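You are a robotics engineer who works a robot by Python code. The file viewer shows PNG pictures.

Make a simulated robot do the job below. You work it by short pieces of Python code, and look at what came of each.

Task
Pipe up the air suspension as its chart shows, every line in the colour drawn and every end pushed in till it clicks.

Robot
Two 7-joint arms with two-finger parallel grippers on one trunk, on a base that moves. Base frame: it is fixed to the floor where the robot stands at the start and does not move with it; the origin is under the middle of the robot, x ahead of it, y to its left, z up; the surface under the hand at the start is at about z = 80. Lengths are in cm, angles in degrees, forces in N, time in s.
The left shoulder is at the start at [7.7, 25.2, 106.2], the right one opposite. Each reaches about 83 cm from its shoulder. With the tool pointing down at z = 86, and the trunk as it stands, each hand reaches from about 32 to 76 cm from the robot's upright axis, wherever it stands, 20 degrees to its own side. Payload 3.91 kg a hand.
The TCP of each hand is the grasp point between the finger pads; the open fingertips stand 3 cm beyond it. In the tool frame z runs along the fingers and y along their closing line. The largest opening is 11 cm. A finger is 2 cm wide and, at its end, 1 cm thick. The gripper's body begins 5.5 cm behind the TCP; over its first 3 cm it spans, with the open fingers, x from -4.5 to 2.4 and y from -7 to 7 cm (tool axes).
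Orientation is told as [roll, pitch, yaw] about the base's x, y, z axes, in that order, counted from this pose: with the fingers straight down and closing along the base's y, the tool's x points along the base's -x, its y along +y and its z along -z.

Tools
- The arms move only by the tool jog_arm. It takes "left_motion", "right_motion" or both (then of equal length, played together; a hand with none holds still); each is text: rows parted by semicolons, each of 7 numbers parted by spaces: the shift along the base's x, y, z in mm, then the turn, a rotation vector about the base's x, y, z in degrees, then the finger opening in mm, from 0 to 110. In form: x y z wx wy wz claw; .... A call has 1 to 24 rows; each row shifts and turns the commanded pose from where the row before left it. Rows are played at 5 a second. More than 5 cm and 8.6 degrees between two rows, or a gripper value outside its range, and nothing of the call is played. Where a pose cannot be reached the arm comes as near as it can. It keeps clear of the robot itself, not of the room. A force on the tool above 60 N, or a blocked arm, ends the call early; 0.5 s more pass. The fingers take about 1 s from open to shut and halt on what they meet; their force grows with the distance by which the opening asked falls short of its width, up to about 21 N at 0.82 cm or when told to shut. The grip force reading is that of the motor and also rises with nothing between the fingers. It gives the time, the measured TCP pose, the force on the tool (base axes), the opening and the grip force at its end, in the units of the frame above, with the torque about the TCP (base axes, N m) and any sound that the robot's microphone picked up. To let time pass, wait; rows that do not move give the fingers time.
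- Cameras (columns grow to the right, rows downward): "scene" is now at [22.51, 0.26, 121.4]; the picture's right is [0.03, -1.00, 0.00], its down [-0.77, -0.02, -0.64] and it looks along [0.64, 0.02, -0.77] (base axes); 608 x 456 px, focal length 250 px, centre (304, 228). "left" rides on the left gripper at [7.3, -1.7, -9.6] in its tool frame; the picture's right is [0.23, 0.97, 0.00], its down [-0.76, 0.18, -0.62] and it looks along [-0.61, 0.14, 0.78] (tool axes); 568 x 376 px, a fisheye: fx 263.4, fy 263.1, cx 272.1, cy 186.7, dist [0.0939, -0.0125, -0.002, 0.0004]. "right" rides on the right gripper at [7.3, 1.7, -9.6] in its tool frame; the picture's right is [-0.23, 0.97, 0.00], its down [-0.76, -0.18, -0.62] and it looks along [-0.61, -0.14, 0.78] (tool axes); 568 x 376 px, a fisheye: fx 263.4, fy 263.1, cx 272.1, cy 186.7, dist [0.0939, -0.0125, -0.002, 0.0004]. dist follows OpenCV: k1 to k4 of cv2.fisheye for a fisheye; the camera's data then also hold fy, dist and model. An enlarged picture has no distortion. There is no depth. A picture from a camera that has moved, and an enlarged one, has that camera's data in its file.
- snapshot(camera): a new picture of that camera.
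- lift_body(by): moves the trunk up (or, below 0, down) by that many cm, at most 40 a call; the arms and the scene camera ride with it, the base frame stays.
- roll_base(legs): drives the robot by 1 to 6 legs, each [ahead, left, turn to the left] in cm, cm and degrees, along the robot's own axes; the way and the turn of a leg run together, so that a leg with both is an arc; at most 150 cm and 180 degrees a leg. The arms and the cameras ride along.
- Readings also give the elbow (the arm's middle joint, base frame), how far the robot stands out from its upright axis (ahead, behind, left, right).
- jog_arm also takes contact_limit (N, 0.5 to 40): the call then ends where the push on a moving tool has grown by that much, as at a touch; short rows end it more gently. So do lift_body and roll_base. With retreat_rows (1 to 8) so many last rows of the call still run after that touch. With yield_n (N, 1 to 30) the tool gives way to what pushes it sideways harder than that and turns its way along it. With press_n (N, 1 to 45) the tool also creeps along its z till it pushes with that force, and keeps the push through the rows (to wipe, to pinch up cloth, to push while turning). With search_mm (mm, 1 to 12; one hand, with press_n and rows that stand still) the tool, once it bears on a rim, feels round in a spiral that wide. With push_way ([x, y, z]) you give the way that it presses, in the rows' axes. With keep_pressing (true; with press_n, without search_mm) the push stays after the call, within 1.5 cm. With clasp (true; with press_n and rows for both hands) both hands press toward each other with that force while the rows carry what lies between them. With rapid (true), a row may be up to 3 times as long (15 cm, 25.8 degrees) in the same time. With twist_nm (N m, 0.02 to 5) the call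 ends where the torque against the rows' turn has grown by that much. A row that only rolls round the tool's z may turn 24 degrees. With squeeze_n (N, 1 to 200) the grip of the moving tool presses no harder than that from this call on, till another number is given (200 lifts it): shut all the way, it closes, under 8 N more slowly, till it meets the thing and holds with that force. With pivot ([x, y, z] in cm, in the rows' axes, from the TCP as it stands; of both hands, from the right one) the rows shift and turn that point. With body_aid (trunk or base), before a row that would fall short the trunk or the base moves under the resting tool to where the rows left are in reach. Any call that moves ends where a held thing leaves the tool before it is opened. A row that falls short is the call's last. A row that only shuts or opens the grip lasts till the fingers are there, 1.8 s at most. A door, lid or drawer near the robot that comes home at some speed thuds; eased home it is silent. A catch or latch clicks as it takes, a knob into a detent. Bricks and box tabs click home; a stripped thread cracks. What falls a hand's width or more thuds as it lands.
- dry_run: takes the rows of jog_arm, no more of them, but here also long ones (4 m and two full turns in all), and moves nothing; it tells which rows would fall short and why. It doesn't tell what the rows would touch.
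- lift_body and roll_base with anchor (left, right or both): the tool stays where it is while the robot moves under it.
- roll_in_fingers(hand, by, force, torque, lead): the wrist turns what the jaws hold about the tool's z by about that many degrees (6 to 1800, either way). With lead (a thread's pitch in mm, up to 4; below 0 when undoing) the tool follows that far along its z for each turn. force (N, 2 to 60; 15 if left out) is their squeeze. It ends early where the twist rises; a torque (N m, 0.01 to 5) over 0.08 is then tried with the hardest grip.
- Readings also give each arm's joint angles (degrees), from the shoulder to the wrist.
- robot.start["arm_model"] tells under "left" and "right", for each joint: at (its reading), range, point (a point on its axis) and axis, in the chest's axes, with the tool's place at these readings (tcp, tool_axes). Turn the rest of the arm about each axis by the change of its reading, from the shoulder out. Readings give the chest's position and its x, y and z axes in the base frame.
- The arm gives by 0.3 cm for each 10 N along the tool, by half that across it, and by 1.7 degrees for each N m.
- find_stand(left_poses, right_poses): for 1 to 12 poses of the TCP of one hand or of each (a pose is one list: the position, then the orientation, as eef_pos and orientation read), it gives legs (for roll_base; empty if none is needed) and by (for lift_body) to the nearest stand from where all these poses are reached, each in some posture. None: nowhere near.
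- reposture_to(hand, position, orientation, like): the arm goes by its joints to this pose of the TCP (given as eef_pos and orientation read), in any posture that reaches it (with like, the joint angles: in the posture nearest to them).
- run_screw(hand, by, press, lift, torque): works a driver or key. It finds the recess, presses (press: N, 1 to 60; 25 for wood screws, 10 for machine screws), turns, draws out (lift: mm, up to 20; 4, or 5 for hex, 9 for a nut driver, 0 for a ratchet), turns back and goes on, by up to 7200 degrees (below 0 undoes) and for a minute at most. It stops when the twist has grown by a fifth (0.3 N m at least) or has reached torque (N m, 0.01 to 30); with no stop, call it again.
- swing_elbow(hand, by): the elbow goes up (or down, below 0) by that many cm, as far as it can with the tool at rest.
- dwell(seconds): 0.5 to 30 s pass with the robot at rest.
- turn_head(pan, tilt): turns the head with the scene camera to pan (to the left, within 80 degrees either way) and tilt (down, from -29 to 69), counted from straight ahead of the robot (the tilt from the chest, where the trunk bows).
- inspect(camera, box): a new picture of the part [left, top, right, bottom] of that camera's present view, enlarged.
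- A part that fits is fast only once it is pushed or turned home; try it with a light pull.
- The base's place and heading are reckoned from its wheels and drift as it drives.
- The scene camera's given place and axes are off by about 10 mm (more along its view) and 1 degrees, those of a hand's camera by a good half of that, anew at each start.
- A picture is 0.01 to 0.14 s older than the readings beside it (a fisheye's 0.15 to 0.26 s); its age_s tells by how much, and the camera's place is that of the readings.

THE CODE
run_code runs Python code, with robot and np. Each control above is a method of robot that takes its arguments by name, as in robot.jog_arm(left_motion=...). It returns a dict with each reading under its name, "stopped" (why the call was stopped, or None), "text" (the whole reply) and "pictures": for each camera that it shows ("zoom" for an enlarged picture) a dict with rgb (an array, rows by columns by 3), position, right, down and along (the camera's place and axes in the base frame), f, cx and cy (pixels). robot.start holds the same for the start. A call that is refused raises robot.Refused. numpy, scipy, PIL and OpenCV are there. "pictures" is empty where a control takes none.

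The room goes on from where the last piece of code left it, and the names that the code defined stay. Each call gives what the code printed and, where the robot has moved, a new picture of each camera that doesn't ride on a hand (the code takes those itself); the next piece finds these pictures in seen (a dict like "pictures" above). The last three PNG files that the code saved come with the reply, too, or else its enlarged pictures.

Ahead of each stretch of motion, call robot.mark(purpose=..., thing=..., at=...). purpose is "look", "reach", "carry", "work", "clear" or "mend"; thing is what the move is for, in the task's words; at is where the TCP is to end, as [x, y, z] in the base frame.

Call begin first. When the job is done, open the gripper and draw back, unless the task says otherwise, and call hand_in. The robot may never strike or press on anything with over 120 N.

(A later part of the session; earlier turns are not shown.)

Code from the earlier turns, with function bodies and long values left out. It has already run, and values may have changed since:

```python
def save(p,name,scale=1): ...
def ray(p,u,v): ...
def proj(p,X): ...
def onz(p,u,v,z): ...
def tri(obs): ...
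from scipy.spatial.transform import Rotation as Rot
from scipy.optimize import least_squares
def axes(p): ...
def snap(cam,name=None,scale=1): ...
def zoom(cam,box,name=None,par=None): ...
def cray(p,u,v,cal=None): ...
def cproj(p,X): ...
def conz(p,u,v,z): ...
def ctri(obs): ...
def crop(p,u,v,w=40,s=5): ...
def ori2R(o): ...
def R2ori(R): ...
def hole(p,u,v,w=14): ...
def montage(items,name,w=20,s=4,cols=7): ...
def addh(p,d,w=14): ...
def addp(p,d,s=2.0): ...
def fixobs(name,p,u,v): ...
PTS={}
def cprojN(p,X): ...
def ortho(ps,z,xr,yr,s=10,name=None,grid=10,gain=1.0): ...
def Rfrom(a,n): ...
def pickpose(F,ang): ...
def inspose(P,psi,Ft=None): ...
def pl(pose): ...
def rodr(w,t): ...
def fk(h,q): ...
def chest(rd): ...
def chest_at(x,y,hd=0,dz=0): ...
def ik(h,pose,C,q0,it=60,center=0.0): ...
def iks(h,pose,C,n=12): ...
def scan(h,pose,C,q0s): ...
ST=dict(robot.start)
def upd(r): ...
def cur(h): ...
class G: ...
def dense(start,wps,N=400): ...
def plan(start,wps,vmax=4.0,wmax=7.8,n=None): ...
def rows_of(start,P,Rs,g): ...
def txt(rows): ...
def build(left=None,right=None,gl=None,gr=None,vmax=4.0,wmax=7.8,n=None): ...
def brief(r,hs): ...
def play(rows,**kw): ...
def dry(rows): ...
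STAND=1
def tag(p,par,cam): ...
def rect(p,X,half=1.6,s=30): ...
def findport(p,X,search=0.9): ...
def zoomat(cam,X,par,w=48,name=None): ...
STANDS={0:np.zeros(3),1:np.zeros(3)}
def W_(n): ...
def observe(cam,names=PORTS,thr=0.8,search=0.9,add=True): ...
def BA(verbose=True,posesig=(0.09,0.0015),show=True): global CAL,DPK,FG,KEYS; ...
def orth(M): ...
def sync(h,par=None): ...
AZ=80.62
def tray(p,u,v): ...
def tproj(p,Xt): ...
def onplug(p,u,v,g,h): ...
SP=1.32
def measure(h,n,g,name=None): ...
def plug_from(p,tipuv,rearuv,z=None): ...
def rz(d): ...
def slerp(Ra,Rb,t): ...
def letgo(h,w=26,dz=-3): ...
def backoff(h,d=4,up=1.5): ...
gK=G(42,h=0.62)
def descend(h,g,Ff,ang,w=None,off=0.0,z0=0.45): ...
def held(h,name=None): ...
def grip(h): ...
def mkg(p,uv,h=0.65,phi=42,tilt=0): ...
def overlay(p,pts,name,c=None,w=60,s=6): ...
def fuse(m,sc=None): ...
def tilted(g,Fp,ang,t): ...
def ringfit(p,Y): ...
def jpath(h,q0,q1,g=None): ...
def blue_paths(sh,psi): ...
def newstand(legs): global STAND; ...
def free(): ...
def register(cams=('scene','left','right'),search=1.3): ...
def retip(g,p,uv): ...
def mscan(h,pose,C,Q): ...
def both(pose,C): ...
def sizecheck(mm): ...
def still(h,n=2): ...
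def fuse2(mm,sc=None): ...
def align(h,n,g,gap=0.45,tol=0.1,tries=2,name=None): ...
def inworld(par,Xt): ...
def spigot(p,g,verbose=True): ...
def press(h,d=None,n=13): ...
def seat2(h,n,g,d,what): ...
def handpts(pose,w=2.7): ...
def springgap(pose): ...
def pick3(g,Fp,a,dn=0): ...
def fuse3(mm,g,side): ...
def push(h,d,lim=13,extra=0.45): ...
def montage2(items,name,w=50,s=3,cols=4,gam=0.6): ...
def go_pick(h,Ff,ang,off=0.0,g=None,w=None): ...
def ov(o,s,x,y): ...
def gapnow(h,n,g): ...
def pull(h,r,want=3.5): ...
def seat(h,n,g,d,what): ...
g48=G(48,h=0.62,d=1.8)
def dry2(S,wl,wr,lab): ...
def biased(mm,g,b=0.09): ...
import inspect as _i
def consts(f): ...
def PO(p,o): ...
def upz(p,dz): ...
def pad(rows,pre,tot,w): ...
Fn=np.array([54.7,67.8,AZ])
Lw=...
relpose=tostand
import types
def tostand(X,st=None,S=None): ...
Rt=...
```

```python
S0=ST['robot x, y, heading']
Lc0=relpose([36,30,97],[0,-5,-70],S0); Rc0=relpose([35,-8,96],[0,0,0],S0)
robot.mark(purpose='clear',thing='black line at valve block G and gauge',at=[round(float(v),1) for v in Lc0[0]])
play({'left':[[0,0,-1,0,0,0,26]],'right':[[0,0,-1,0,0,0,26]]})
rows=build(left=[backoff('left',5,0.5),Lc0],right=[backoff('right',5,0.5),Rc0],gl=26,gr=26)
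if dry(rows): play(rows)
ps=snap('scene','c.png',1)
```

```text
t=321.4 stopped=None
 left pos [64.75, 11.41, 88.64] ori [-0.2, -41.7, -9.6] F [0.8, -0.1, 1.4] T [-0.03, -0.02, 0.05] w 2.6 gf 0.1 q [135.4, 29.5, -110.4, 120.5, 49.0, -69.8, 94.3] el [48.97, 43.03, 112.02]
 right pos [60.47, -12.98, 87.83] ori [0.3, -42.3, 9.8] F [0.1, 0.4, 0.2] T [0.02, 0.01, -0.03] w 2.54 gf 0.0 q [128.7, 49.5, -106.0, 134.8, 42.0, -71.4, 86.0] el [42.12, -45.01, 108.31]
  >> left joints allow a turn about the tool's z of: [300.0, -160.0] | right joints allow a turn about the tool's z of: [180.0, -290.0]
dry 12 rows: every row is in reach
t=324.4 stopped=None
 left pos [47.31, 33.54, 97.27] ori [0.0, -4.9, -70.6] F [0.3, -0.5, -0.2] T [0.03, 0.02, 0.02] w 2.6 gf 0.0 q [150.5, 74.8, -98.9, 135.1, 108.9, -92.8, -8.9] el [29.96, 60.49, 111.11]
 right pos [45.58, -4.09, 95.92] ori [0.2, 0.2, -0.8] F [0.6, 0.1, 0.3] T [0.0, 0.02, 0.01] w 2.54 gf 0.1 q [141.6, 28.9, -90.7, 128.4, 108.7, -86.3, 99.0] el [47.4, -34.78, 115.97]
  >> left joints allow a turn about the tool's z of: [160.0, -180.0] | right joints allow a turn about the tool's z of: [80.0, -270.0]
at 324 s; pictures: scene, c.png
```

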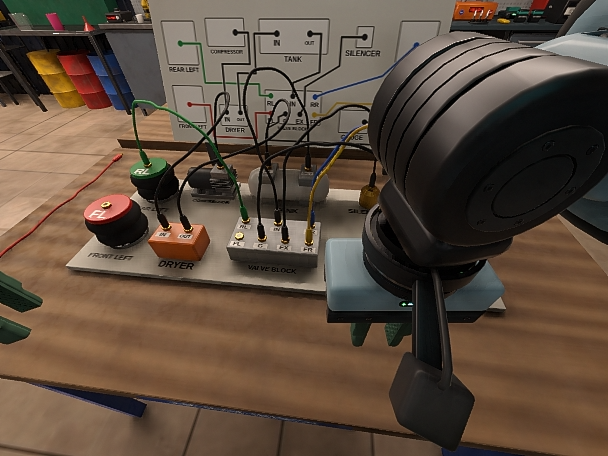

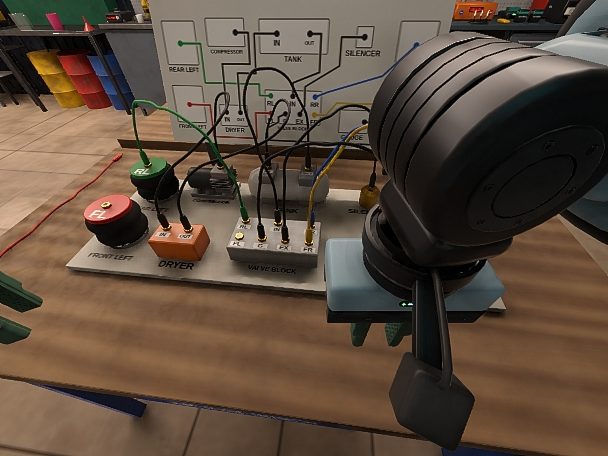

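```python
zoom('scene',[220,195,330,277],'a.png',ps)
S0=np.array(ST['robot x, y, heading']); S1=np.array([19.3,60,-9.0])
ph=np.radians(S1[2]-S0[2]); a=np.radians(S0[2])+ph/2
dxy=S1[:2]-S0[:2]; v=np.array([[np.cos(a),np.sin(a)],[-np.sin(a),np.cos(a)]])@dxy/(np.sin(ph/2)/(ph/2))
legs=[[round(v[0],1),round(v[1],1),round(np.degrees(ph),1)]]; print(legs)
robot.mark(purpose='reach',thing='red line',at=[round(float(x),1) for x in relpose([35,-8,96],[0,0,0],S1)[0]])
newstand(legs)
register(search=1.5)
```

```text
[[np.float64(3.7), np.float64(56.7), np.float64(-8.4)]]
t=329.9 stopped=None
 left pos [59.54, 83.56, 97.02] ori [0.0, -4.9, -79.3] F [-0.1, 0.4, 0.5] T [-0.01, 0.01, -0.01] w 2.6 gf 0.1 q [150.5, 74.8, -99.0, 135.0, 108.9, -92.7, -9.1] el [46.08, 113.04, 111.05]
 right pos [52.26, 46.62, 95.93] ori [0.0, 0.2, -9.4] F [0.5, 0.2, -0.5] T [-0.02, 0.0, 0.01] w 2.54 gf 0.0 q [141.6, 29.0, -90.7, 128.5, 108.7, -86.3, 98.9] el [49.03, 16.12, 116.05]
[19.48, 60.23, -9.2] [43.6, 31.2, 63.2, 44.6]



numpy/_core/fromnumeric.py:3860: RuntimeWarning: Mean of empty slice.
  return _methods._mean(a, axis=axis, dtype=dtype,
numpy/_core/_methods.py:144: RuntimeWarning: invalid value encountered in scalar divide
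  ret = ret.dtype.type(ret / rcount)
Traceback (most recent call last):
  File "code161", line 8, in <module>
    register(search=1.5)
    ~~~~~~~~^^^^^^^^^^^^
  File "code58", line 15, in register
    print('stand',STAND,s.x[:2],round(np.degrees(s.x[2]),2),'n',len(ob),'err med/max',np.median(e).round(2),e.max().round(2)); return it
                                                                                                            ~~~~~^^
ValueError: zero-size array to reduction operation maximum which has no identity
at 330 s; pictures: scene, a.png
```

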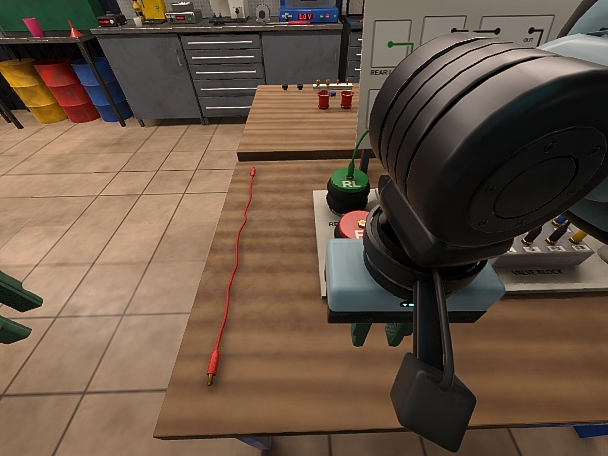

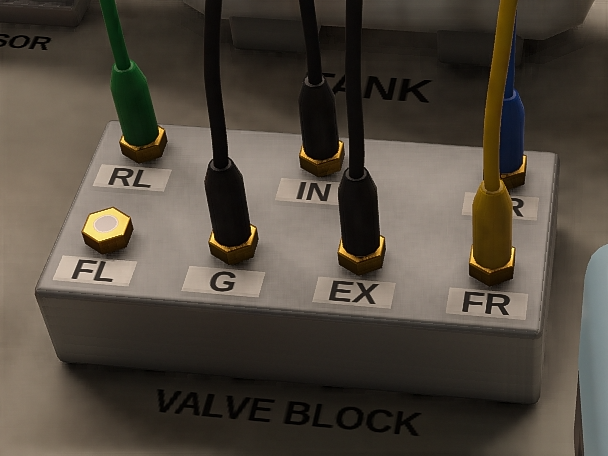

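```python
print(STAND,STANDS[STAND],W_('sFL'),W_('vFL'))
ps=snap('scene','c.png',1)
z1=zoom('scene',[181,343,245,391],'a.png',ps); z2=zoom('scene',[232,158,272,188],'b.png',ps)
```

```text
6 [ 0.  0. -0.] [71.64 41.69 89.79] [67.27 16.19 85.78]
at 330 s; pictures: c.png, a.png, b.png
```

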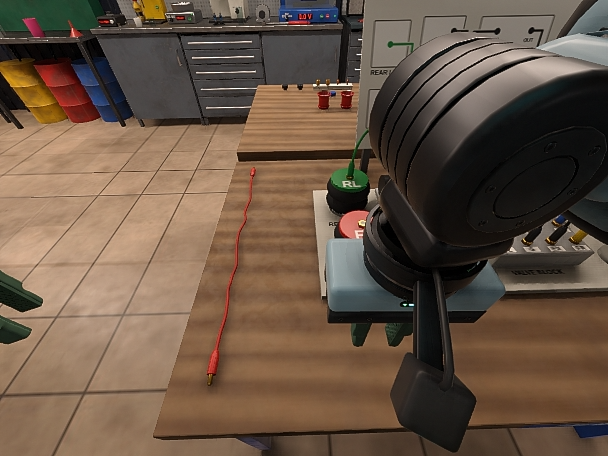

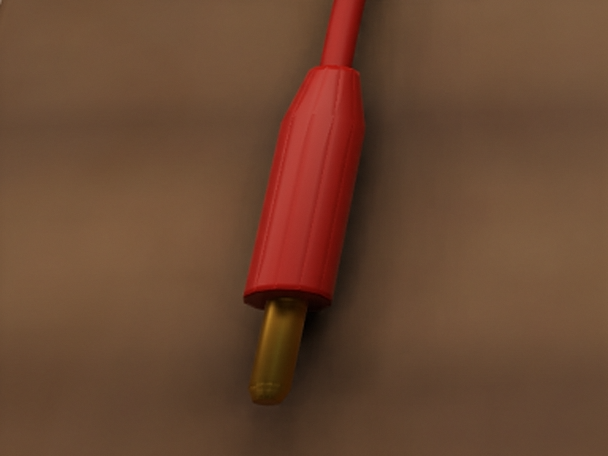

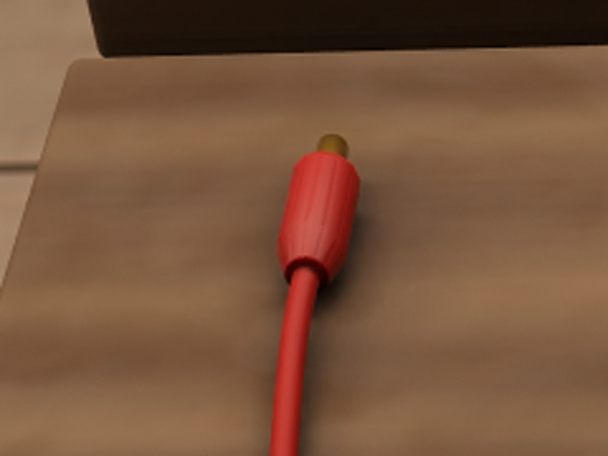

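```python
Fn,an=plug_from(z1,(268,398),(340,76)); Fa,aa=plug_from(z2,(333,143),(305,274)); print(Fn,an,Fa,aa)
an=an%360
for gg in (gK,g48):
    dry(build(left=[PO([70,84,97],[0,15,-125])],right=[gg.pick(Fn,an,5),gg.pick(Fn,an)]))
    print(pl(gg.pick(Fn,an)))
```

```text
len 4.4
len 4.4
[55.06 66.95 80.62] 171.0780444167873 [106.79  59.97  80.62] -7.980766846666879
dry 10 rows: every row is in reach
[58.24, 66.45, 82.75, 0.0, 48.0, -8.92]
dry 9 rows: every row is in reach
[58.09, 66.48, 82.9, -0.0, 42.0, -8.92]
at 330 s; pictures: scene
```

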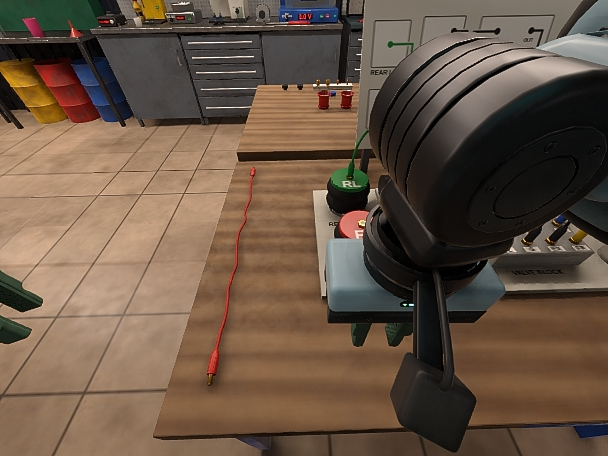

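```python
Rh=gK.pick(Fn,an,5); Lw=PO([70,85,97],[0,15,-125])
rows=build(left=[Lw],right=[Rh],gl=26,gr=26)
for h in rows: rows[h]=[list(r) for r in rows[h]]+[[0,0,0,0,0,0,rows[h][-1][6]]]*2
if dry(rows):
    robot.mark(purpose='reach',thing='red line, valve block FL end',at=[round(float(v),1) for v in gK.pick(Fn,an)[0]])
    play(rows)
    par=sync('right'); p=zoomat('right',Fn+np.array([0.9,-0.1,0]),par,w=70,name='a.png')
```

```text
dry 10 rows: every row is in reach
t=332.0 stopped=None
 left pos [69.95, 85.07, 96.96] ori [-0.2, 15.0, -125.1] F [0.1, 0.0, 0.3] T [-0.03, 0.0, -0.02] w 2.6 gf 0.1 q [146.9, 60.9, -101.8, 119.3, 92.1, -100.7, -59.7] el [52.24, 108.26, 113.2]
 right pos [57.86, 66.32, 87.88] ori [0.2, 48.0, -8.7] F [-0.1, 0.2, -0.5] T [-0.02, 0.04, -0.02] w 2.54 gf 0.0 q [116.6, -11.0, -91.9, 62.0, 131.6, -100.2, 75.8] el [55.71, 37.87, 102.57]
  >> left_mean force: [0.16, 0.0, 0.08] | right_mean force: [0.26, 0.46, -0.22] | left joints allow a turn about the tool's z of: [110.0, -230.0] | right joints allow a turn about the tool's z of: [90.0, -250.0]
at 332 s; pictures: scene, a.png
```

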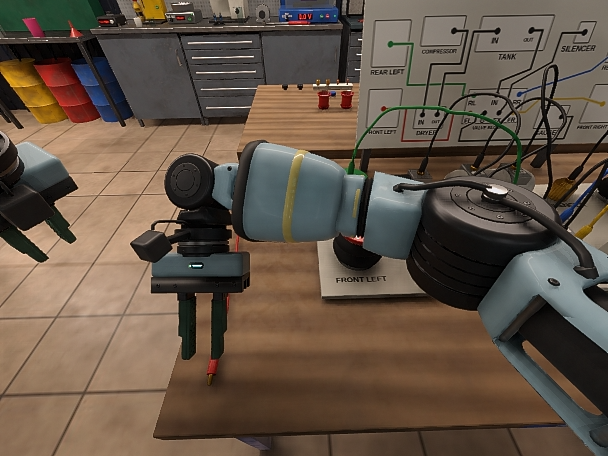

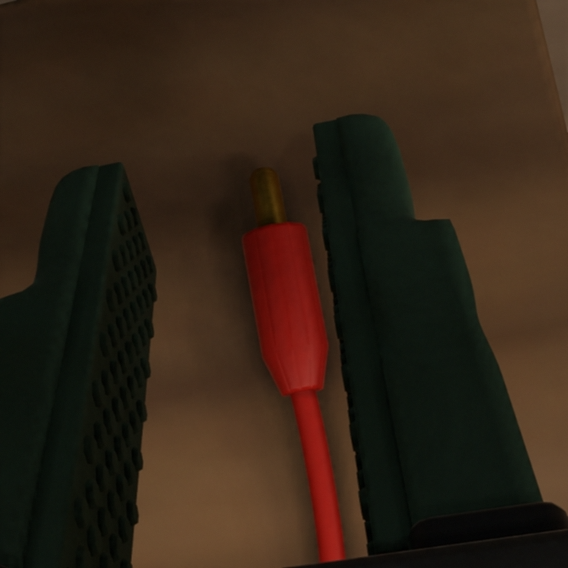

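```python
Ff,ang=plug_from(p,(262,169),(303,388)); print(Ff,ang,Fn,an)
robot.mark(purpose='reach',thing='red line, valve block FL end',at=[round(float(v),1) for v in gK.pick(Ff,ang)[0]])
if np.linalg.norm(Ff-Fn)<1: pic=go_pick('right',Ff,ang,g=gK)
```

```text
len 4.45
[54.85 67.08 80.62] 172.57517053651026 [55.06 66.95 80.62] 171.0780444167873
dry 4 rows: every row is in reach
t=333.2 stopped=None
 right pos [58.1, 66.73, 83.21] ori [-0.4, 48.0, -8.0] F [0.2, 0.3, -0.3] T [-0.01, 0.01, -0.02] w 2.54 gf 0.1 q [113.3, -13.6, -95.9, 56.9, 129.4, -99.5, 70.5] el [55.08, 39.28, 100.58]
  >> right joints allow a turn about the tool's z of: [80.0, -250.0]
t=335.0 stopped=stopped in row 7 (right hand): the force on the tool changed by as much as was asked; the commanded pose now lies on the row's line, as far along as the tool got
 right pos [58.3, 66.64, 82.8] ori [-0.4, 48.0, -8.0] F [-0.2, -0.3, 0.8] T [0.02, 0.02, 0.05] w 2.54 gf 0.0 q [112.7, -13.9, -96.0, 56.1, 128.9, -99.6, 69.9] el [55.25, 39.76, 100.33]
  >> right joints allow a turn about the tool's z of: [70.0, -250.0] | stopped in row 7 (right hand): the force on the tool changed by as much as was asked; the commanded pose now lies on the row's line, as far along as the tool got
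corner [56.75 66.84 80.05]
t=335.7 stopped=None
 right pos [58.27, 66.61, 82.8] ori [-0.4, 48.0, -8.0] F [0.0, 0.0, 0.4] T [0.0, 0.0, 0.01] w 1.17 gf 20.8 q [112.7, -14.0, -96.0, 55.9, 128.9, -99.7, 69.8] el [55.24, 39.32, 100.21]
  >> right joints allow a turn about the tool's z of: [70.0, -250.0]
at 336 s; pictures: scene, b.png, a.png
```

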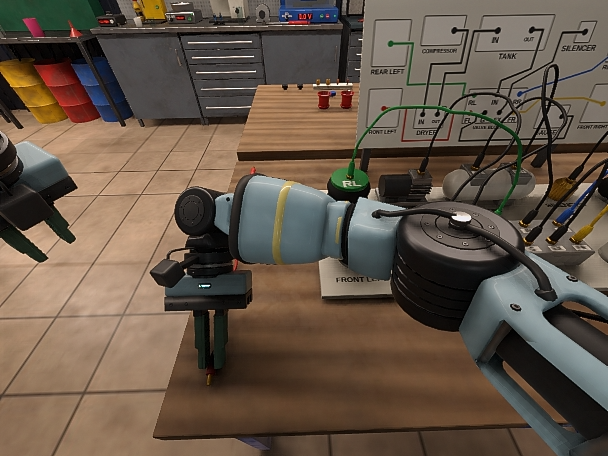

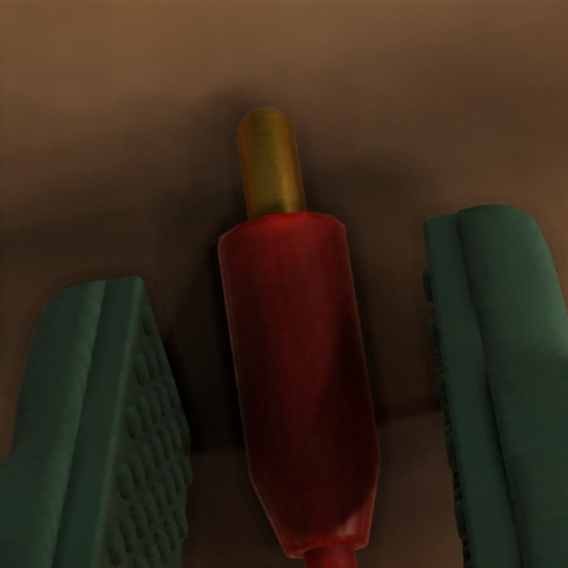

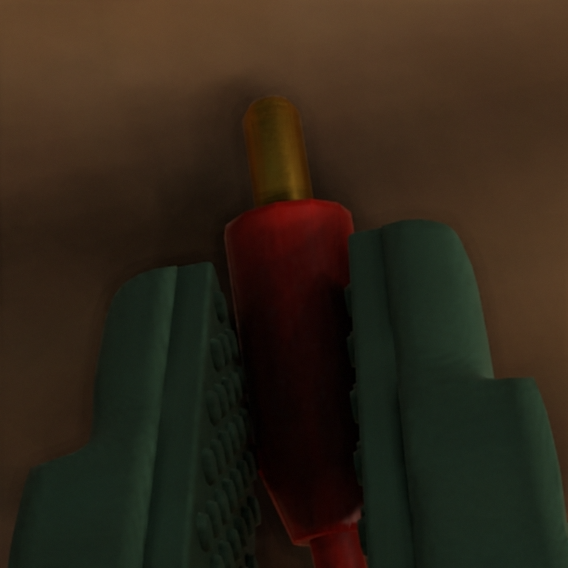

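```python
GR=mkg(pic,(269,99),0.73,42)
Rt=tilted(GR,[49.5,50,86],ang+14,48)
Lw2=PO([86,74,94],[0,36,-165])
rows=build(left=[Lw2],right=[upz(cur('right'),2.5),Rt],gl=26)
for h in rows: rows[h]=[list(r) for r in rows[h]]+[[0,0,0,0,0,0,rows[h][-1][6]]]*2
print(pl(Rt),springgap(Rt))
if dry(rows):
    robot.mark(purpose='carry',thing='red line (near end lifted, left hand reaches for the far end)',at=[round(float(v),1) for v in Rt[0]])
    play(rows)
    ps=snap('scene','c.png',1); z2=zoomat('scene',[99.5,60.5,AZ],ps,w=50,name='b.png')
    par=sync('left'); p=zoomat('left',[99.5,60.5,AZ],par,w=70,name='a.png')
```

```text
tip tool [1.69 0.05 4.9 ] along 3.21
[50.3, 50.09, 89.92, 0.0, 0.0, 6.58] {'sFL': np.float64(13.0), 'sRL': np.float64(26.5), 'sFR': np.float64(62.7), 'sRR': np.float64(67.5), 'table': np.float64(15.5)}
dry 11 rows: every row is in reach
t=338.1 stopped=None
 left pos [86.22, 73.96, 94.2] ori [0.3, 35.8, -164.9] F [0.6, -0.1, -0.5] T [-0.01, 0.0, -0.02] w 2.6 gf 0.1 q [138.0, 39.4, -105.3, 98.5, 65.1, -79.2, -93.0] el [60.36, 97.97, 112.44]
 right pos [50.43, 50.26, 89.93] ori [0.2, 0.1, 7.0] F [0.2, 0.8, -1.3] T [0.03, 0.0, 0.02] w 1.17 gf 21.7 q [136.2, 21.1, -96.3, 130.3, 99.2, -80.7, 91.6] el [52.04, 19.62, 113.04]
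  >> left_mean force: [0.27, -0.16, -0.27] | right_mean force: [0.19, -0.27, -0.41] | left joints allow a turn about the tool's z of: [80.0, -340.0] | right joints allow a turn about the tool's z of: [80.0, -260.0]
at 338 s; pictures: scene, c.png, b.png, a.png
```

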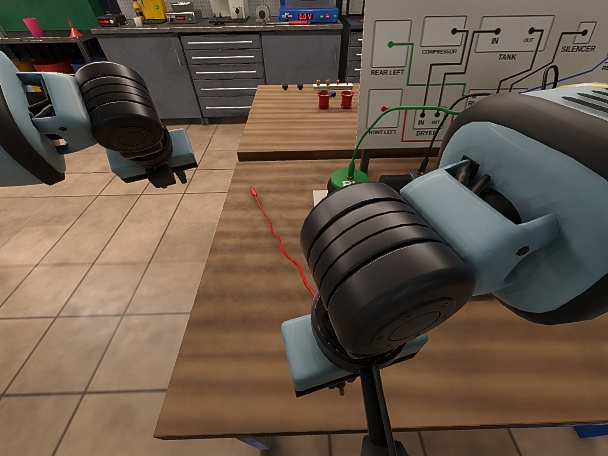

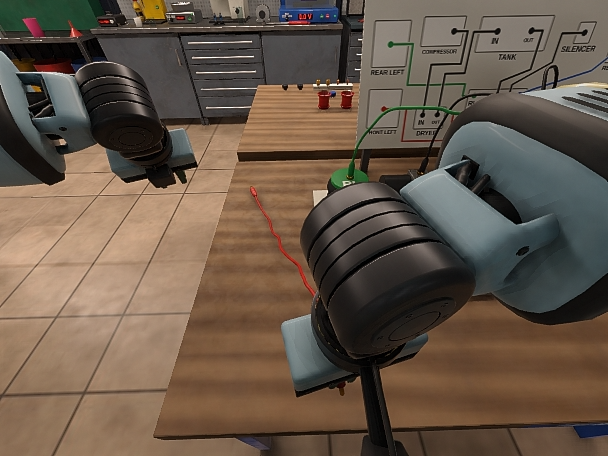

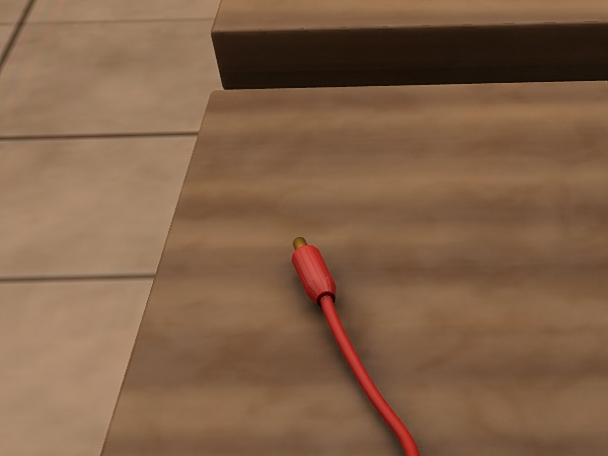

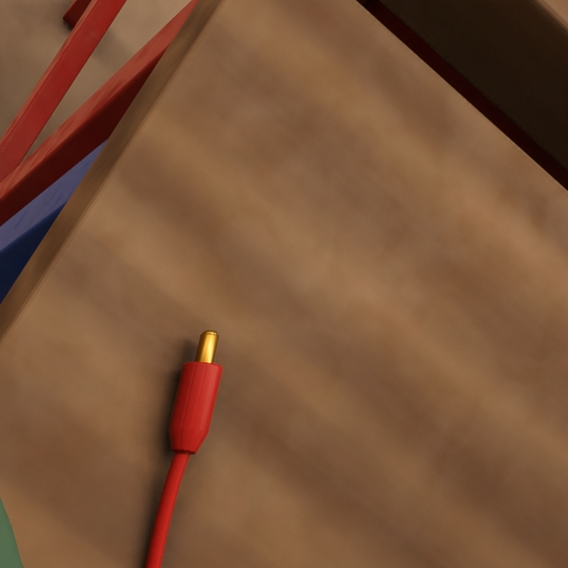

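```python
F1,a1=plug_from(z2,(299,241),(327,298)); Fa,aa=plug_from(p,(209,333),(183,449)); print(F1,a1,Fa,aa)
Lh=gK.pick(Fa,aa,5); print(pl(Lh),springgap(gK.pick(Fa,aa)))
dry(build(left=[Lh,gK.pick(Fa,aa)]))
```

```text
len 4.36
len 4.33
[97.52 60.47 80.62] 14.502035027168226 [97.67 60.72 80.62] 13.851238655815768
[94.55, 59.95, 87.75, 0.0, 48.0, -166.15] {'sFL': np.float64(8.2), 'sRL': np.float64(5.6), 'sFR': np.float64(70.6), 'sRR': np.float64(70.3), 'table': np.float64(3.2)}
dry 8 rows: every row is in reach
at 338 s; pictures: scene
```

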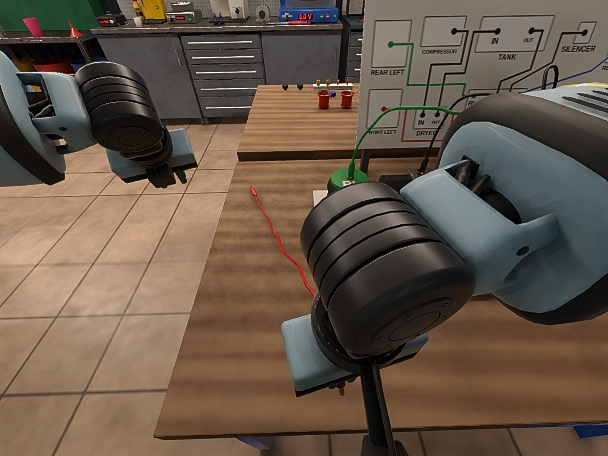

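```python
rows=build(left=[Lh],gl=26)
for h in rows: rows[h]=[list(r) for r in rows[h]]+[[0,0,0,0,0,0,rows[h][-1][6]]]*2
robot.mark(purpose='reach',thing='red line, front left spring end',at=[round(float(v),1) for v in gK.pick(Fa,aa)[0]])
play(rows)
par=sync('left'); p=zoomat('left',Fa-np.array([0.9,0.2,0]),par,w=70,name='a.png')
```

```text
t=339.9 stopped=None
 left pos [94.24, 60.05, 87.63] ori [-0.1, 48.2, -166.6] F [-0.4, -0.5, -0.6] T [-0.03, 0.01, -0.02] w 2.6 gf 0.0 q [127.1, 11.4, -108.8, 67.3, 51.1, -70.6, -87.8] el [64.21, 82.01, 107.57]
  >> left_mean force: [0.33, -0.15, 0.07] | right_mean force: [-0.16, -0.05, -0.2] | left joints allow a turn about the tool's z of: [90.0, -310.0]
at 340 s; pictures: scene, a.png
```

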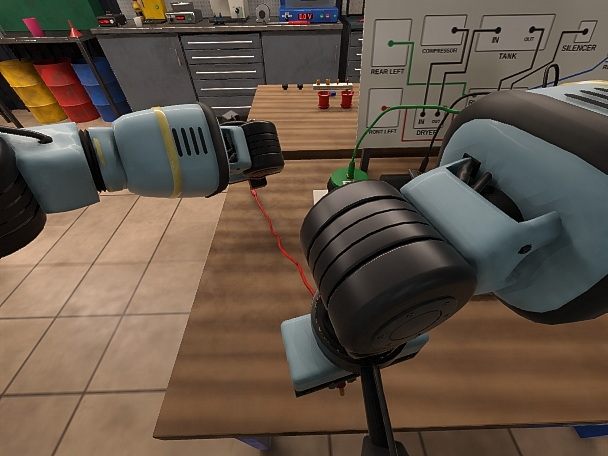

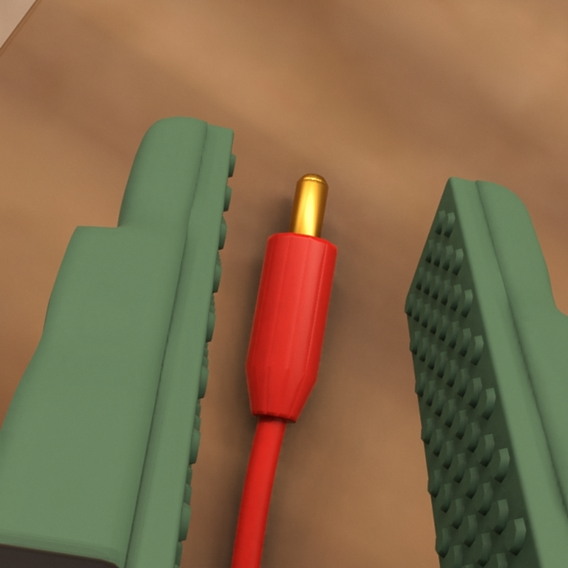

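```python
Ff,ang2=plug_from(p,(313,176),(273,414)); print(Ff,ang2,Fa,aa)
if np.linalg.norm(Ff-Fa)<1: pic=go_pick('left',Ff,ang2,g=gK)
```

```text
len 4.42
[97.66 60.62 80.62] 13.30462340406631 [97.67 60.72 80.62] 13.851238655815768
dry 3 rows: every row is in reach
t=341.0 stopped=None
 left pos [94.65, 59.8, 83.31] ori [-0.1, 48.2, -166.6] F [-0.8, -0.3, -0.4] T [0.02, 0.0, 0.01] w 2.6 gf 0.0 q [123.3, 9.1, -111.3, 63.0, 49.1, -67.0, -85.6] el [64.37, 80.92, 105.1]
  >> left joints allow a turn about the tool's z of: [90.0, -310.0]
t=343.1 stopped=stopped in row 8 (left hand): the force on the tool changed by as much as was asked; the commanded pose now lies on the row's line, as far along as the tool got
 left pos [94.66, 59.76, 82.83] ori [-0.1, 48.2, -166.6] F [0.0, -0.7, 0.0] T [-0.01, 0.03, 0.01] w 2.6 gf 0.0 q [122.7, 9.1, -111.3, 62.8, 48.6, -66.6, -85.4] el [64.07, 80.63, 104.63]
  >> left joints allow a turn about the tool's z of: [90.0, -310.0] | stopped in row 8 (left hand): the force on the tool changed by as much as was asked; the commanded pose now lies on the row's line, as far along as the tool got
corner [96.19 60.13 80.08]
t=343.8 stopped=None
 left pos [94.66, 59.75, 82.84] ori [-0.1, 48.2, -166.6] F [-0.4, -0.7, 0.7] T [-0.02, -0.01, -0.03] w 1.16 gf 21.0 q [122.7, 9.0, -111.3, 62.8, 48.6, -66.6, -85.4] el [64.07, 80.63, 104.63]
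  >> left joints allow a turn about the tool's z of: [90.0, -310.0]
at 344 s; pictures: scene, b.png, a.png
```

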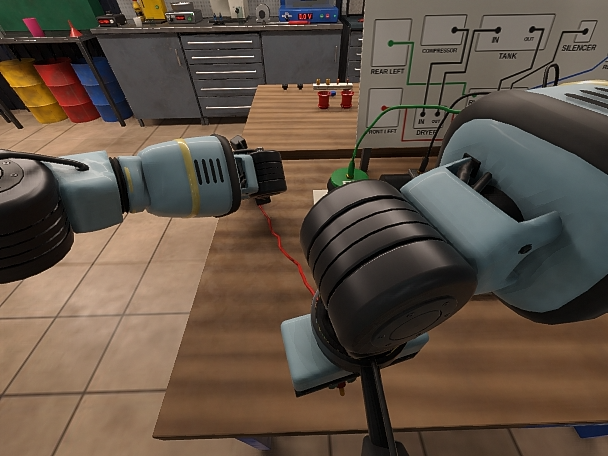

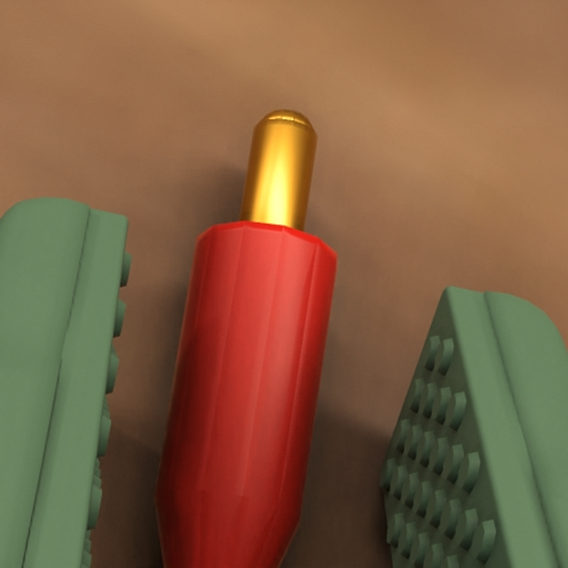

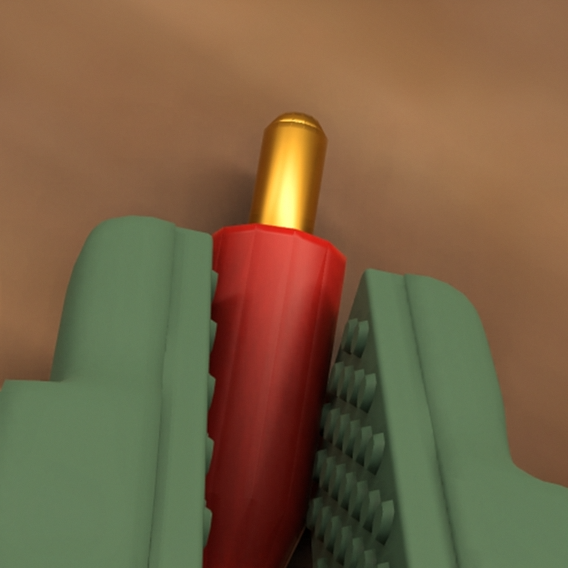

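```python
GL=mkg(pic,(298,116),0.73,42)
psl,psr=-60,-10
Lpre=GL.ins(W_('sFL'),psl,SP+1.2); Rpre=GR.ins(W_('vFL'),psr,SP+1.2)
WL=[upz(cur('left'),2.5),tilted(GL,[87,60,90],40,40),tilted(GL,[76,53,95],90,75),(Lpre[0]+np.array([0,2.5,1.5]),Lpre[1]),Lpre]
WR=[tilted(GR,[53,38,87.5],180,55),tilted(GR,[58,24,88.5],173,68),(Rpre[0]+np.array([-3,0.5,0.8]),Rpre[1]),Rpre]
rows=build(left=WL,right=WR)
for h in rows: rows[h]=[list(r) for r in rows[h]]+[[0,0,0,0,0,0,rows[h][-1][6]]]*2
dry(rows)
def trace(h,rows):
    P,R=cur(h); out=[]
    for r in rows[h]:
        P=P+np.array(r[:3])/10; R=Rot.from_rotvec(np.radians(r[3:6])).as_matrix()@R; out.append((P,R))
    return out
tl,tr=trace('left',rows),trace('right',rows)
for a,b in zip(tl,tr):
    fl=a[0]+a[1]@GL.F; fr=b[0]+b[1]@GR.F
    print(fl.round(1),fr.round(1),round(np.linalg.norm(fl-fr),1),{k:float(v) for k,v in springgap(a).items() if k in('sFL','sRL')},float(springgap(b)['sFL']))
```

```text
tip tool [ 1.52 -0.01  4.7 ] along 2.95
dry 23 rows: every row is in reach
[97.8 60.5 83. ] [49.9 49.  86.2] 49.3 {'sFL': 9.2, 'sRL': 5.5} 12.7
[97.2 60.6 85. ] [50.4 47.  86.5] 48.7 {'sFL': 11.8, 'sRL': 5.9} 12.8
[95.8 60.6 86.4] [51.  45.  86.7] 47.5 {'sFL': 13.5, 'sRL': 6.7} 12.9
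[93.9 60.6 87.5] [51.5 43.  87. ] 45.9 {'sFL': 14.7, 'sRL': 7.2} 13.0
[91.8 60.5 88.3] [52.1 41.  87.2] 44.2 {'sFL': 15.0, 'sRL': 8.2} 12.9
[89.6 60.3 89.1] [52.7 38.9 87.4] 42.6 {'sFL': 15.0, 'sRL': 9.2} 12.8
[87.6 60.1 89.8] [53.4 36.9 87.6] 41.4 {'sFL': 15.2, 'sRL': 10.3} 12.7
[85.9 59.7 90.6] [54.  34.9 87.8] 40.6 {'sFL': 15.8, 'sRL': 11.7} 12.5
[84.4 59.2 91.4] [54.6 32.8 87.9] 40.0 {'sFL': 16.2, 'sRL': 13.0} 12.5
[83.  58.5 92.2] [55.3 30.8 88.1] 39.4 {'sFL': 16.6, 'sRL': 14.3} 12.7
[81.6 57.7 93. ] [56.  28.7 88.2] 38.9 {'sFL': 16.9, 'sRL': 15.5} 13.1
[80.2 56.7 93.7] [56.7 26.7 88.4] 38.4 {'sFL': 17.1, 'sRL': 16.5} 13.6
[78.8 55.6 94.3] [57.6 24.7 88.5] 37.9 {'sFL': 17.2, 'sRL': 17.3} 14.3
[77.5 54.4 94.8] [58.6 22.9 88.5] 37.2 {'sFL': 17.3, 'sRL': 17.8} 15.1
[76.2 53.2 95. ] [59.6 21.3 88.6] 36.5 {'sFL': 17.3, 'sRL': 18.1} 16.0
[75.  51.8 95. ] [60.7 19.7 88.7] 35.7 {'sFL': 16.9, 'sRL': 18.3} 16.8
[73.6 50.1 94.9] [61.8 18.3 88.9] 34.4 {'sFL': 15.5, 'sRL': 18.4} 17.5
[72.3 48.  94.6] [63.1 17.3 89. ] 32.6 {'sFL': 14.0, 'sRL': 18.2} 18.0
[71.6 45.6 94.1] [64.8 16.5 89. ] 30.3 {'sFL': 12.2, 'sRL': 17.6} 17.6
[71.6 43.2 93.3] [66.4 16.3 88.6] 27.8 {'sFL': 10.4, 'sRL': 16.1} 16.8
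[71.6 41.7 92.3] [67.3 16.2 88.3] 26.2 {'sFL': 9.0, 'sRL': 14.7} 16.3
[71.6 41.7 92.3] [67.3 16.2 88.3] 26.2 {'sFL': 9.0, 'sRL': 14.7} 16.3
[71.6 41.7 92.3] [67.3 16.2 88.3] 26.2 {'sFL': 9.0, 'sRL': 14.7} 16.3
at 344 s; pictures: scene
```

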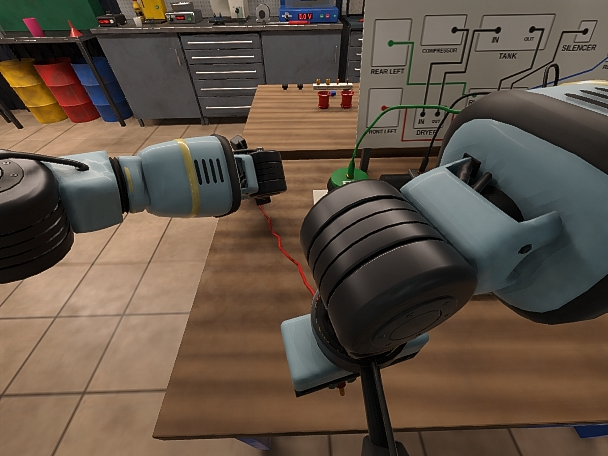

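```python
try: register(search=1.8)
except Exception as e: print('no reg',e)
print(STANDS[STAND],W_('sFL'),W_('vFL'))
pr=snap('right','a.png',1.5)
```

```text
right vFL 0.88 [-0.22 -1.19]; 
stand 6 [0. 0.] -0.0 n 1 err med/max 0.89 0.89
[ 0.  0. -0.] [71.64 41.69 89.79] [67.27 16.19 85.78]
at 344 s; pictures: a.png
```

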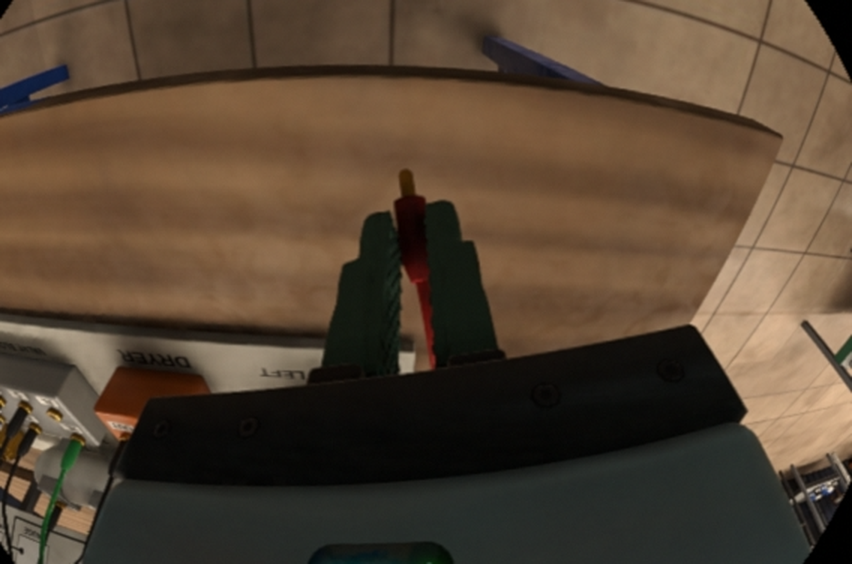

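```python
STANDS[STAND]=STANDS[5].copy()
register(search=1.5)
print(STANDS[STAND],W_('sFL'),W_('vFL'))
ps=snap('scene','c.png',1); z=zoomat('scene',W_('sRL')+[0,0,1],ps,w=48,name='b.png')
print(cproj(z,W_('sRL')) )
```

```text
right vFL 0.88 [-0.24 -0.29]; 
stand 6 [-0.22 -1.18] 0.05 n 2 err med/max 0.0 0.0
[-0.22 -1.18  0.  ] [71.4  40.51 89.79] [67.05 15.01 85.78]
[300.85 255.05]
at 344 s; pictures: c.png, b.png
```

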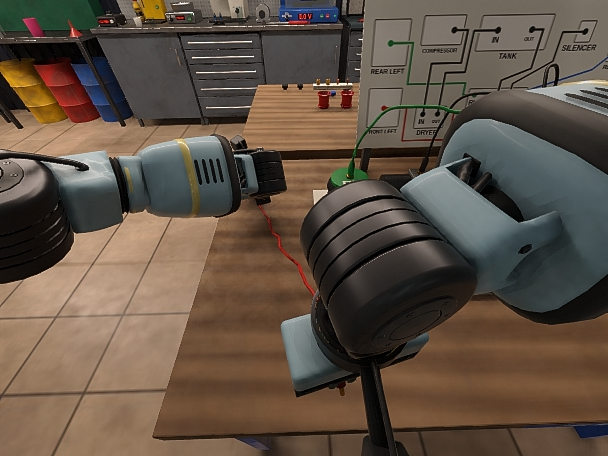

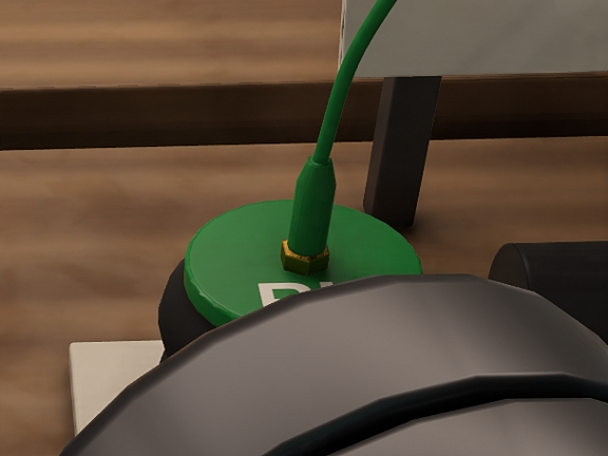

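```python
A=conz(z,306,248,89.79); B=W_('vFL').copy(); print(A,W_('sRL'))
s=least_squares(lambda x:np.r_[(tostand(PTS['sRL'],S=x)-A)[:2]*[0.5,1],(tostand(PTS['vFL'],S=x)-B)[:2]],[-0.2,-1,-0.01]); STANDS[STAND]=s.x; print(s.x,s.fun,W_('sFL'),W_('vFL'))
Lpre=GL.ins(W_('sFL'),psl,SP+1.0); Rpre=GR.ins(W_('vFL'),psr,SP+1.0)
WL=[upz(cur('left'),2.5),tilted(GL,[87,60,90],40,40),tilted(GL,[76,52.5,95],90,75),(Lpre[0]+np.array([0,2.5,1.5]),Lpre[1]),Lpre]
WR=[tilted(GR,[53,38,87.5],180,55),tilted(GR,[58,23.5,88.5],173,68),(Rpre[0]+np.array([-3,0.5,0.8]),Rpre[1]),Rpre]
rows=build(left=WL,right=WR)
for h in rows: rows[h]=[list(r) for r in rows[h]]+[[0,0,0,0,0,0,rows[h][-1][6]]]*2
if dry(rows) and np.abs(s.fun).max()<0.4:
    robot.mark(purpose='carry',thing='red line to front left spring and valve block FL',at=[round(float(v),1) for v in Lpre[0]])
    play(rows)
    mL=measure('left','sFL',GL,'a.png'); mR=measure('right','vFL',GR,'b.png')
```

```text
[86.05 38.67 89.79] [85.68 38.96 89.79]
[-0.31 -1.22 -0.01] [-0. -0.  0.  0.] [71.78 40.44 89.79] [67.05 15.01 85.78]
dry 23 rows: every row is in reach
t=348.5 stopped=None
 left pos [70.72, 42.3, 95.12] ori [-0.3, -42.3, -59.8] F [-0.4, 0.2, -0.1] T [-0.01, -0.02, 0.03] w 1.15 gf 20.7 q [121.3, 15.0, -83.2, 101.0, 64.5, -62.4, 40.2] el [64.25, 83.68, 105.65]
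 right pos [65.18, 15.53, 91.54] ori [-0.2, -42.0, -9.7] F [-0.9, 0.2, -0.1] T [0.02, -0.03, -0.04] w 1.17 gf 20.9 q [131.9, 78.6, -101.0, 127.0, 55.6, -61.8, 58.4] el [27.36, 0.65, 106.67]
  >> left_mean force: [0.38, -0.14, -0.33] | right_mean force: [0.88, 0.02, -0.15] | left joints allow a turn about the tool's z of: [230.0, -170.0] | right joints allow a turn about the tool's z of: [110.0, -230.0]
score 0.87 tip [71.76 40.28 90.65] map [71.78 40.44 89.79] onz [71.97 40.49 89.79] nearest [71.93 40.53 89.83] axis [-0.   -0.01 -1.  ]
score 0.86 tip [67.08 15.18 86.71] map [67.05 15.01 85.78] onz [66.84 15.21 85.78] nearest [67.03 15.15 85.67] axis [-0. -0. -1.]
at 349 s; pictures: scene, a.png, b.png
```

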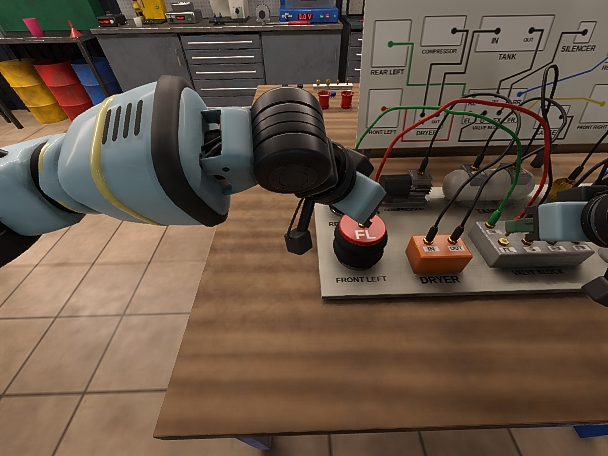

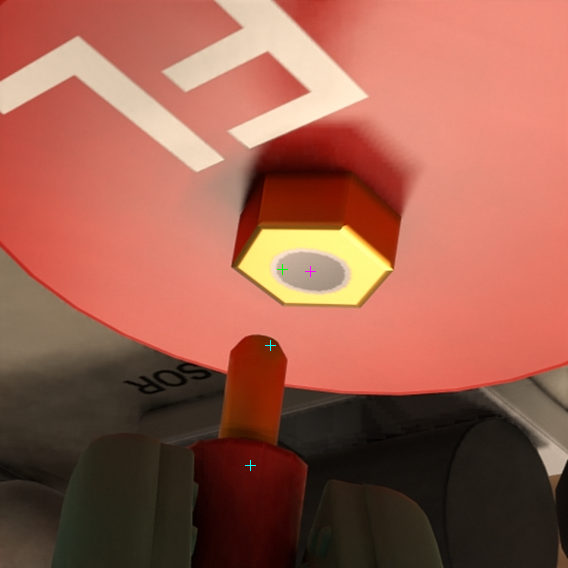

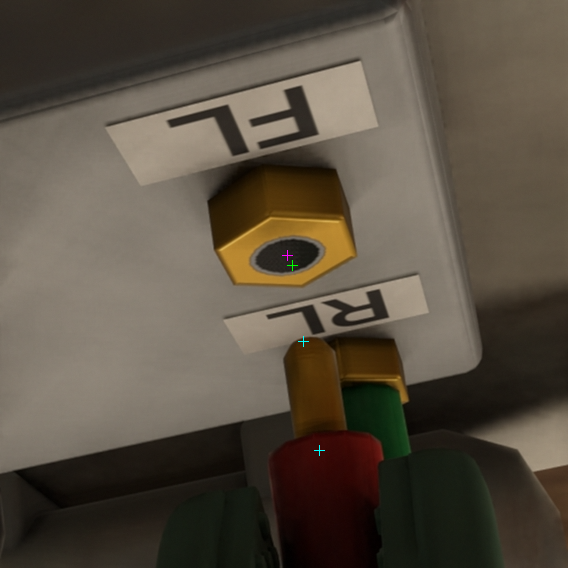

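```python
retip(GL,mL[4],(260,338)); retip(GR,mR[4],(308,340))
mL=measure('left','sFL',GL,'d.png'); mR=measure('right','vFL',GR,'d.png')
print(biased(mL,GL),biased(mR,GR))
ps=snap('scene','d.png',1); pr=sync('right'); plf=sync('left')
QA=zoomat('scene',W_('vFL')+[0,0,.6],ps,w=30,name='a.png')
QB=zoomat('scene',W_('sFL')+[0,0,.6],ps,w=30,name='b.png')
QC=zoomat('right',W_('sFL')+[0,0,.6],pr,w=36,name='c.png')
print(QC is None)
```

```text
retip [ 0.04 -0.12  0.03]
retip [0.   0.06 0.01]
score 0.87 tip [71.65 40.25 90.59] map [71.78 40.44 89.79] onz [71.97 40.5  89.79] nearest [71.94 40.54 89.82] axis [-0.   -0.01 -1.  ]
score 0.86 tip [67.1  15.23 86.7 ] map [67.05 15.01 85.78] onz [66.84 15.21 85.78] nearest [67.03 15.16 85.67] axis [-0. -0. -1.]
size cue 0.1 72 size cue -0.5 72 [ 0.36  0.19 -0.84] [ 0.01 -0.1  -1.08]
True
at 349 s; pictures: d.png, a.png, b.png
```

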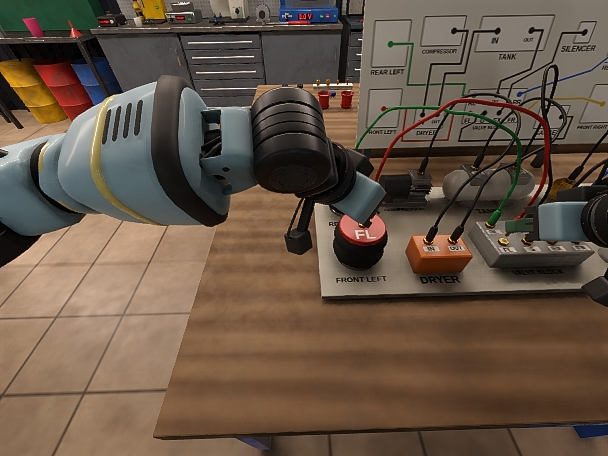

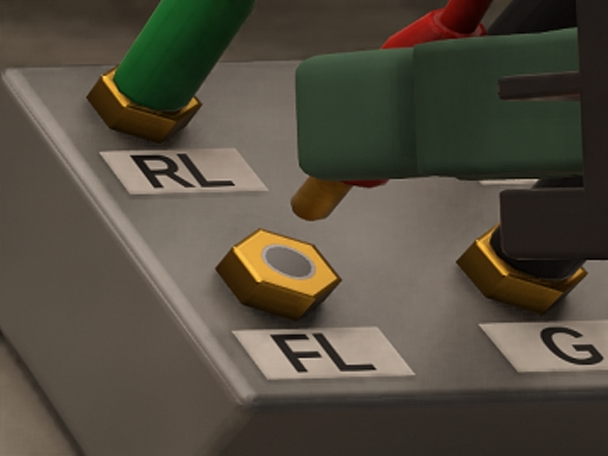

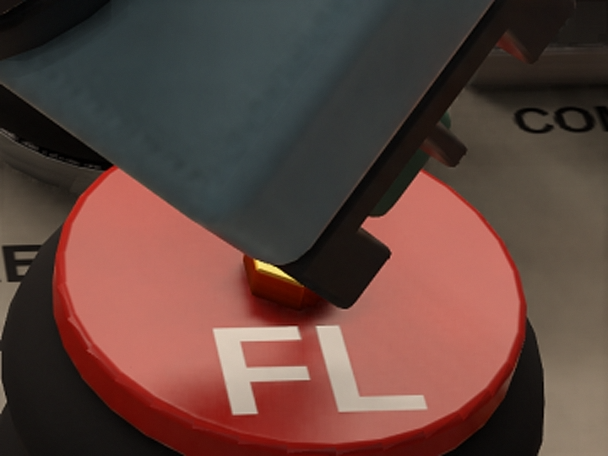

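```python
tipR=cur('right')[0]+cur('right')[1]@(GR.F+SP*GR.a)
overlay(QA,[W_('vFL'),tipR],'a.png',w=60,s=5)
QD=zoomat('left',W_('vFL')+[0,0,.6],plf,w=24,name='b.png'); print(QD is None)
```

```text
origin 235 175 scale 5
False
at 349 s; pictures: a.png, b.png
```

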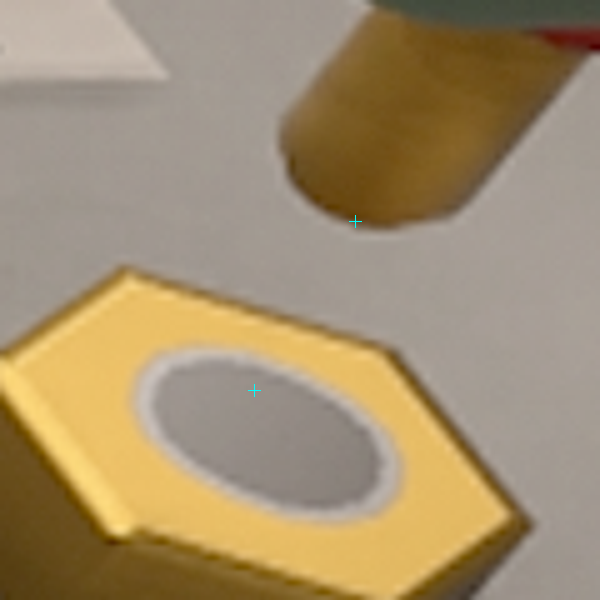

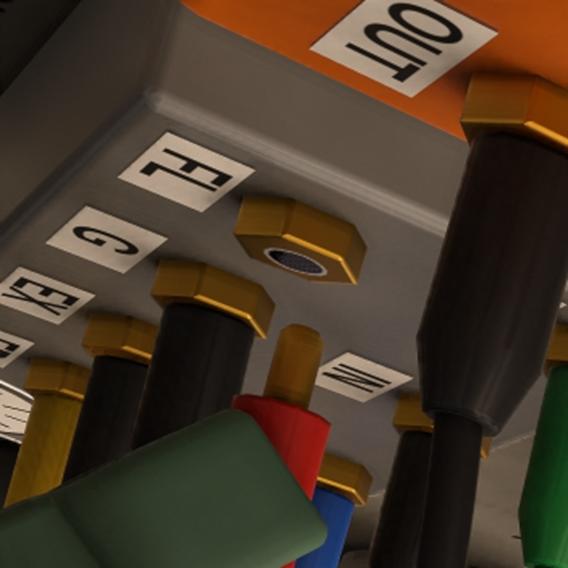

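```python
F0=GR.F.copy()
d1=fuse3(mR,GR,(QA,ov((235,175),5,268,434),ov((235,175),5,358,187))); GR.F=F0.copy()
d2=fuse3(mR,GR,(QD,(296,262),(301,328))); print(d1,d2)
```

```text
tip depth change 0.17
tip depth change 0.14
[-0.29 -0.01 -0.92] [-0.26 -0.02 -0.93]
at 349 s; pictures: none, as the robot has not moved
```

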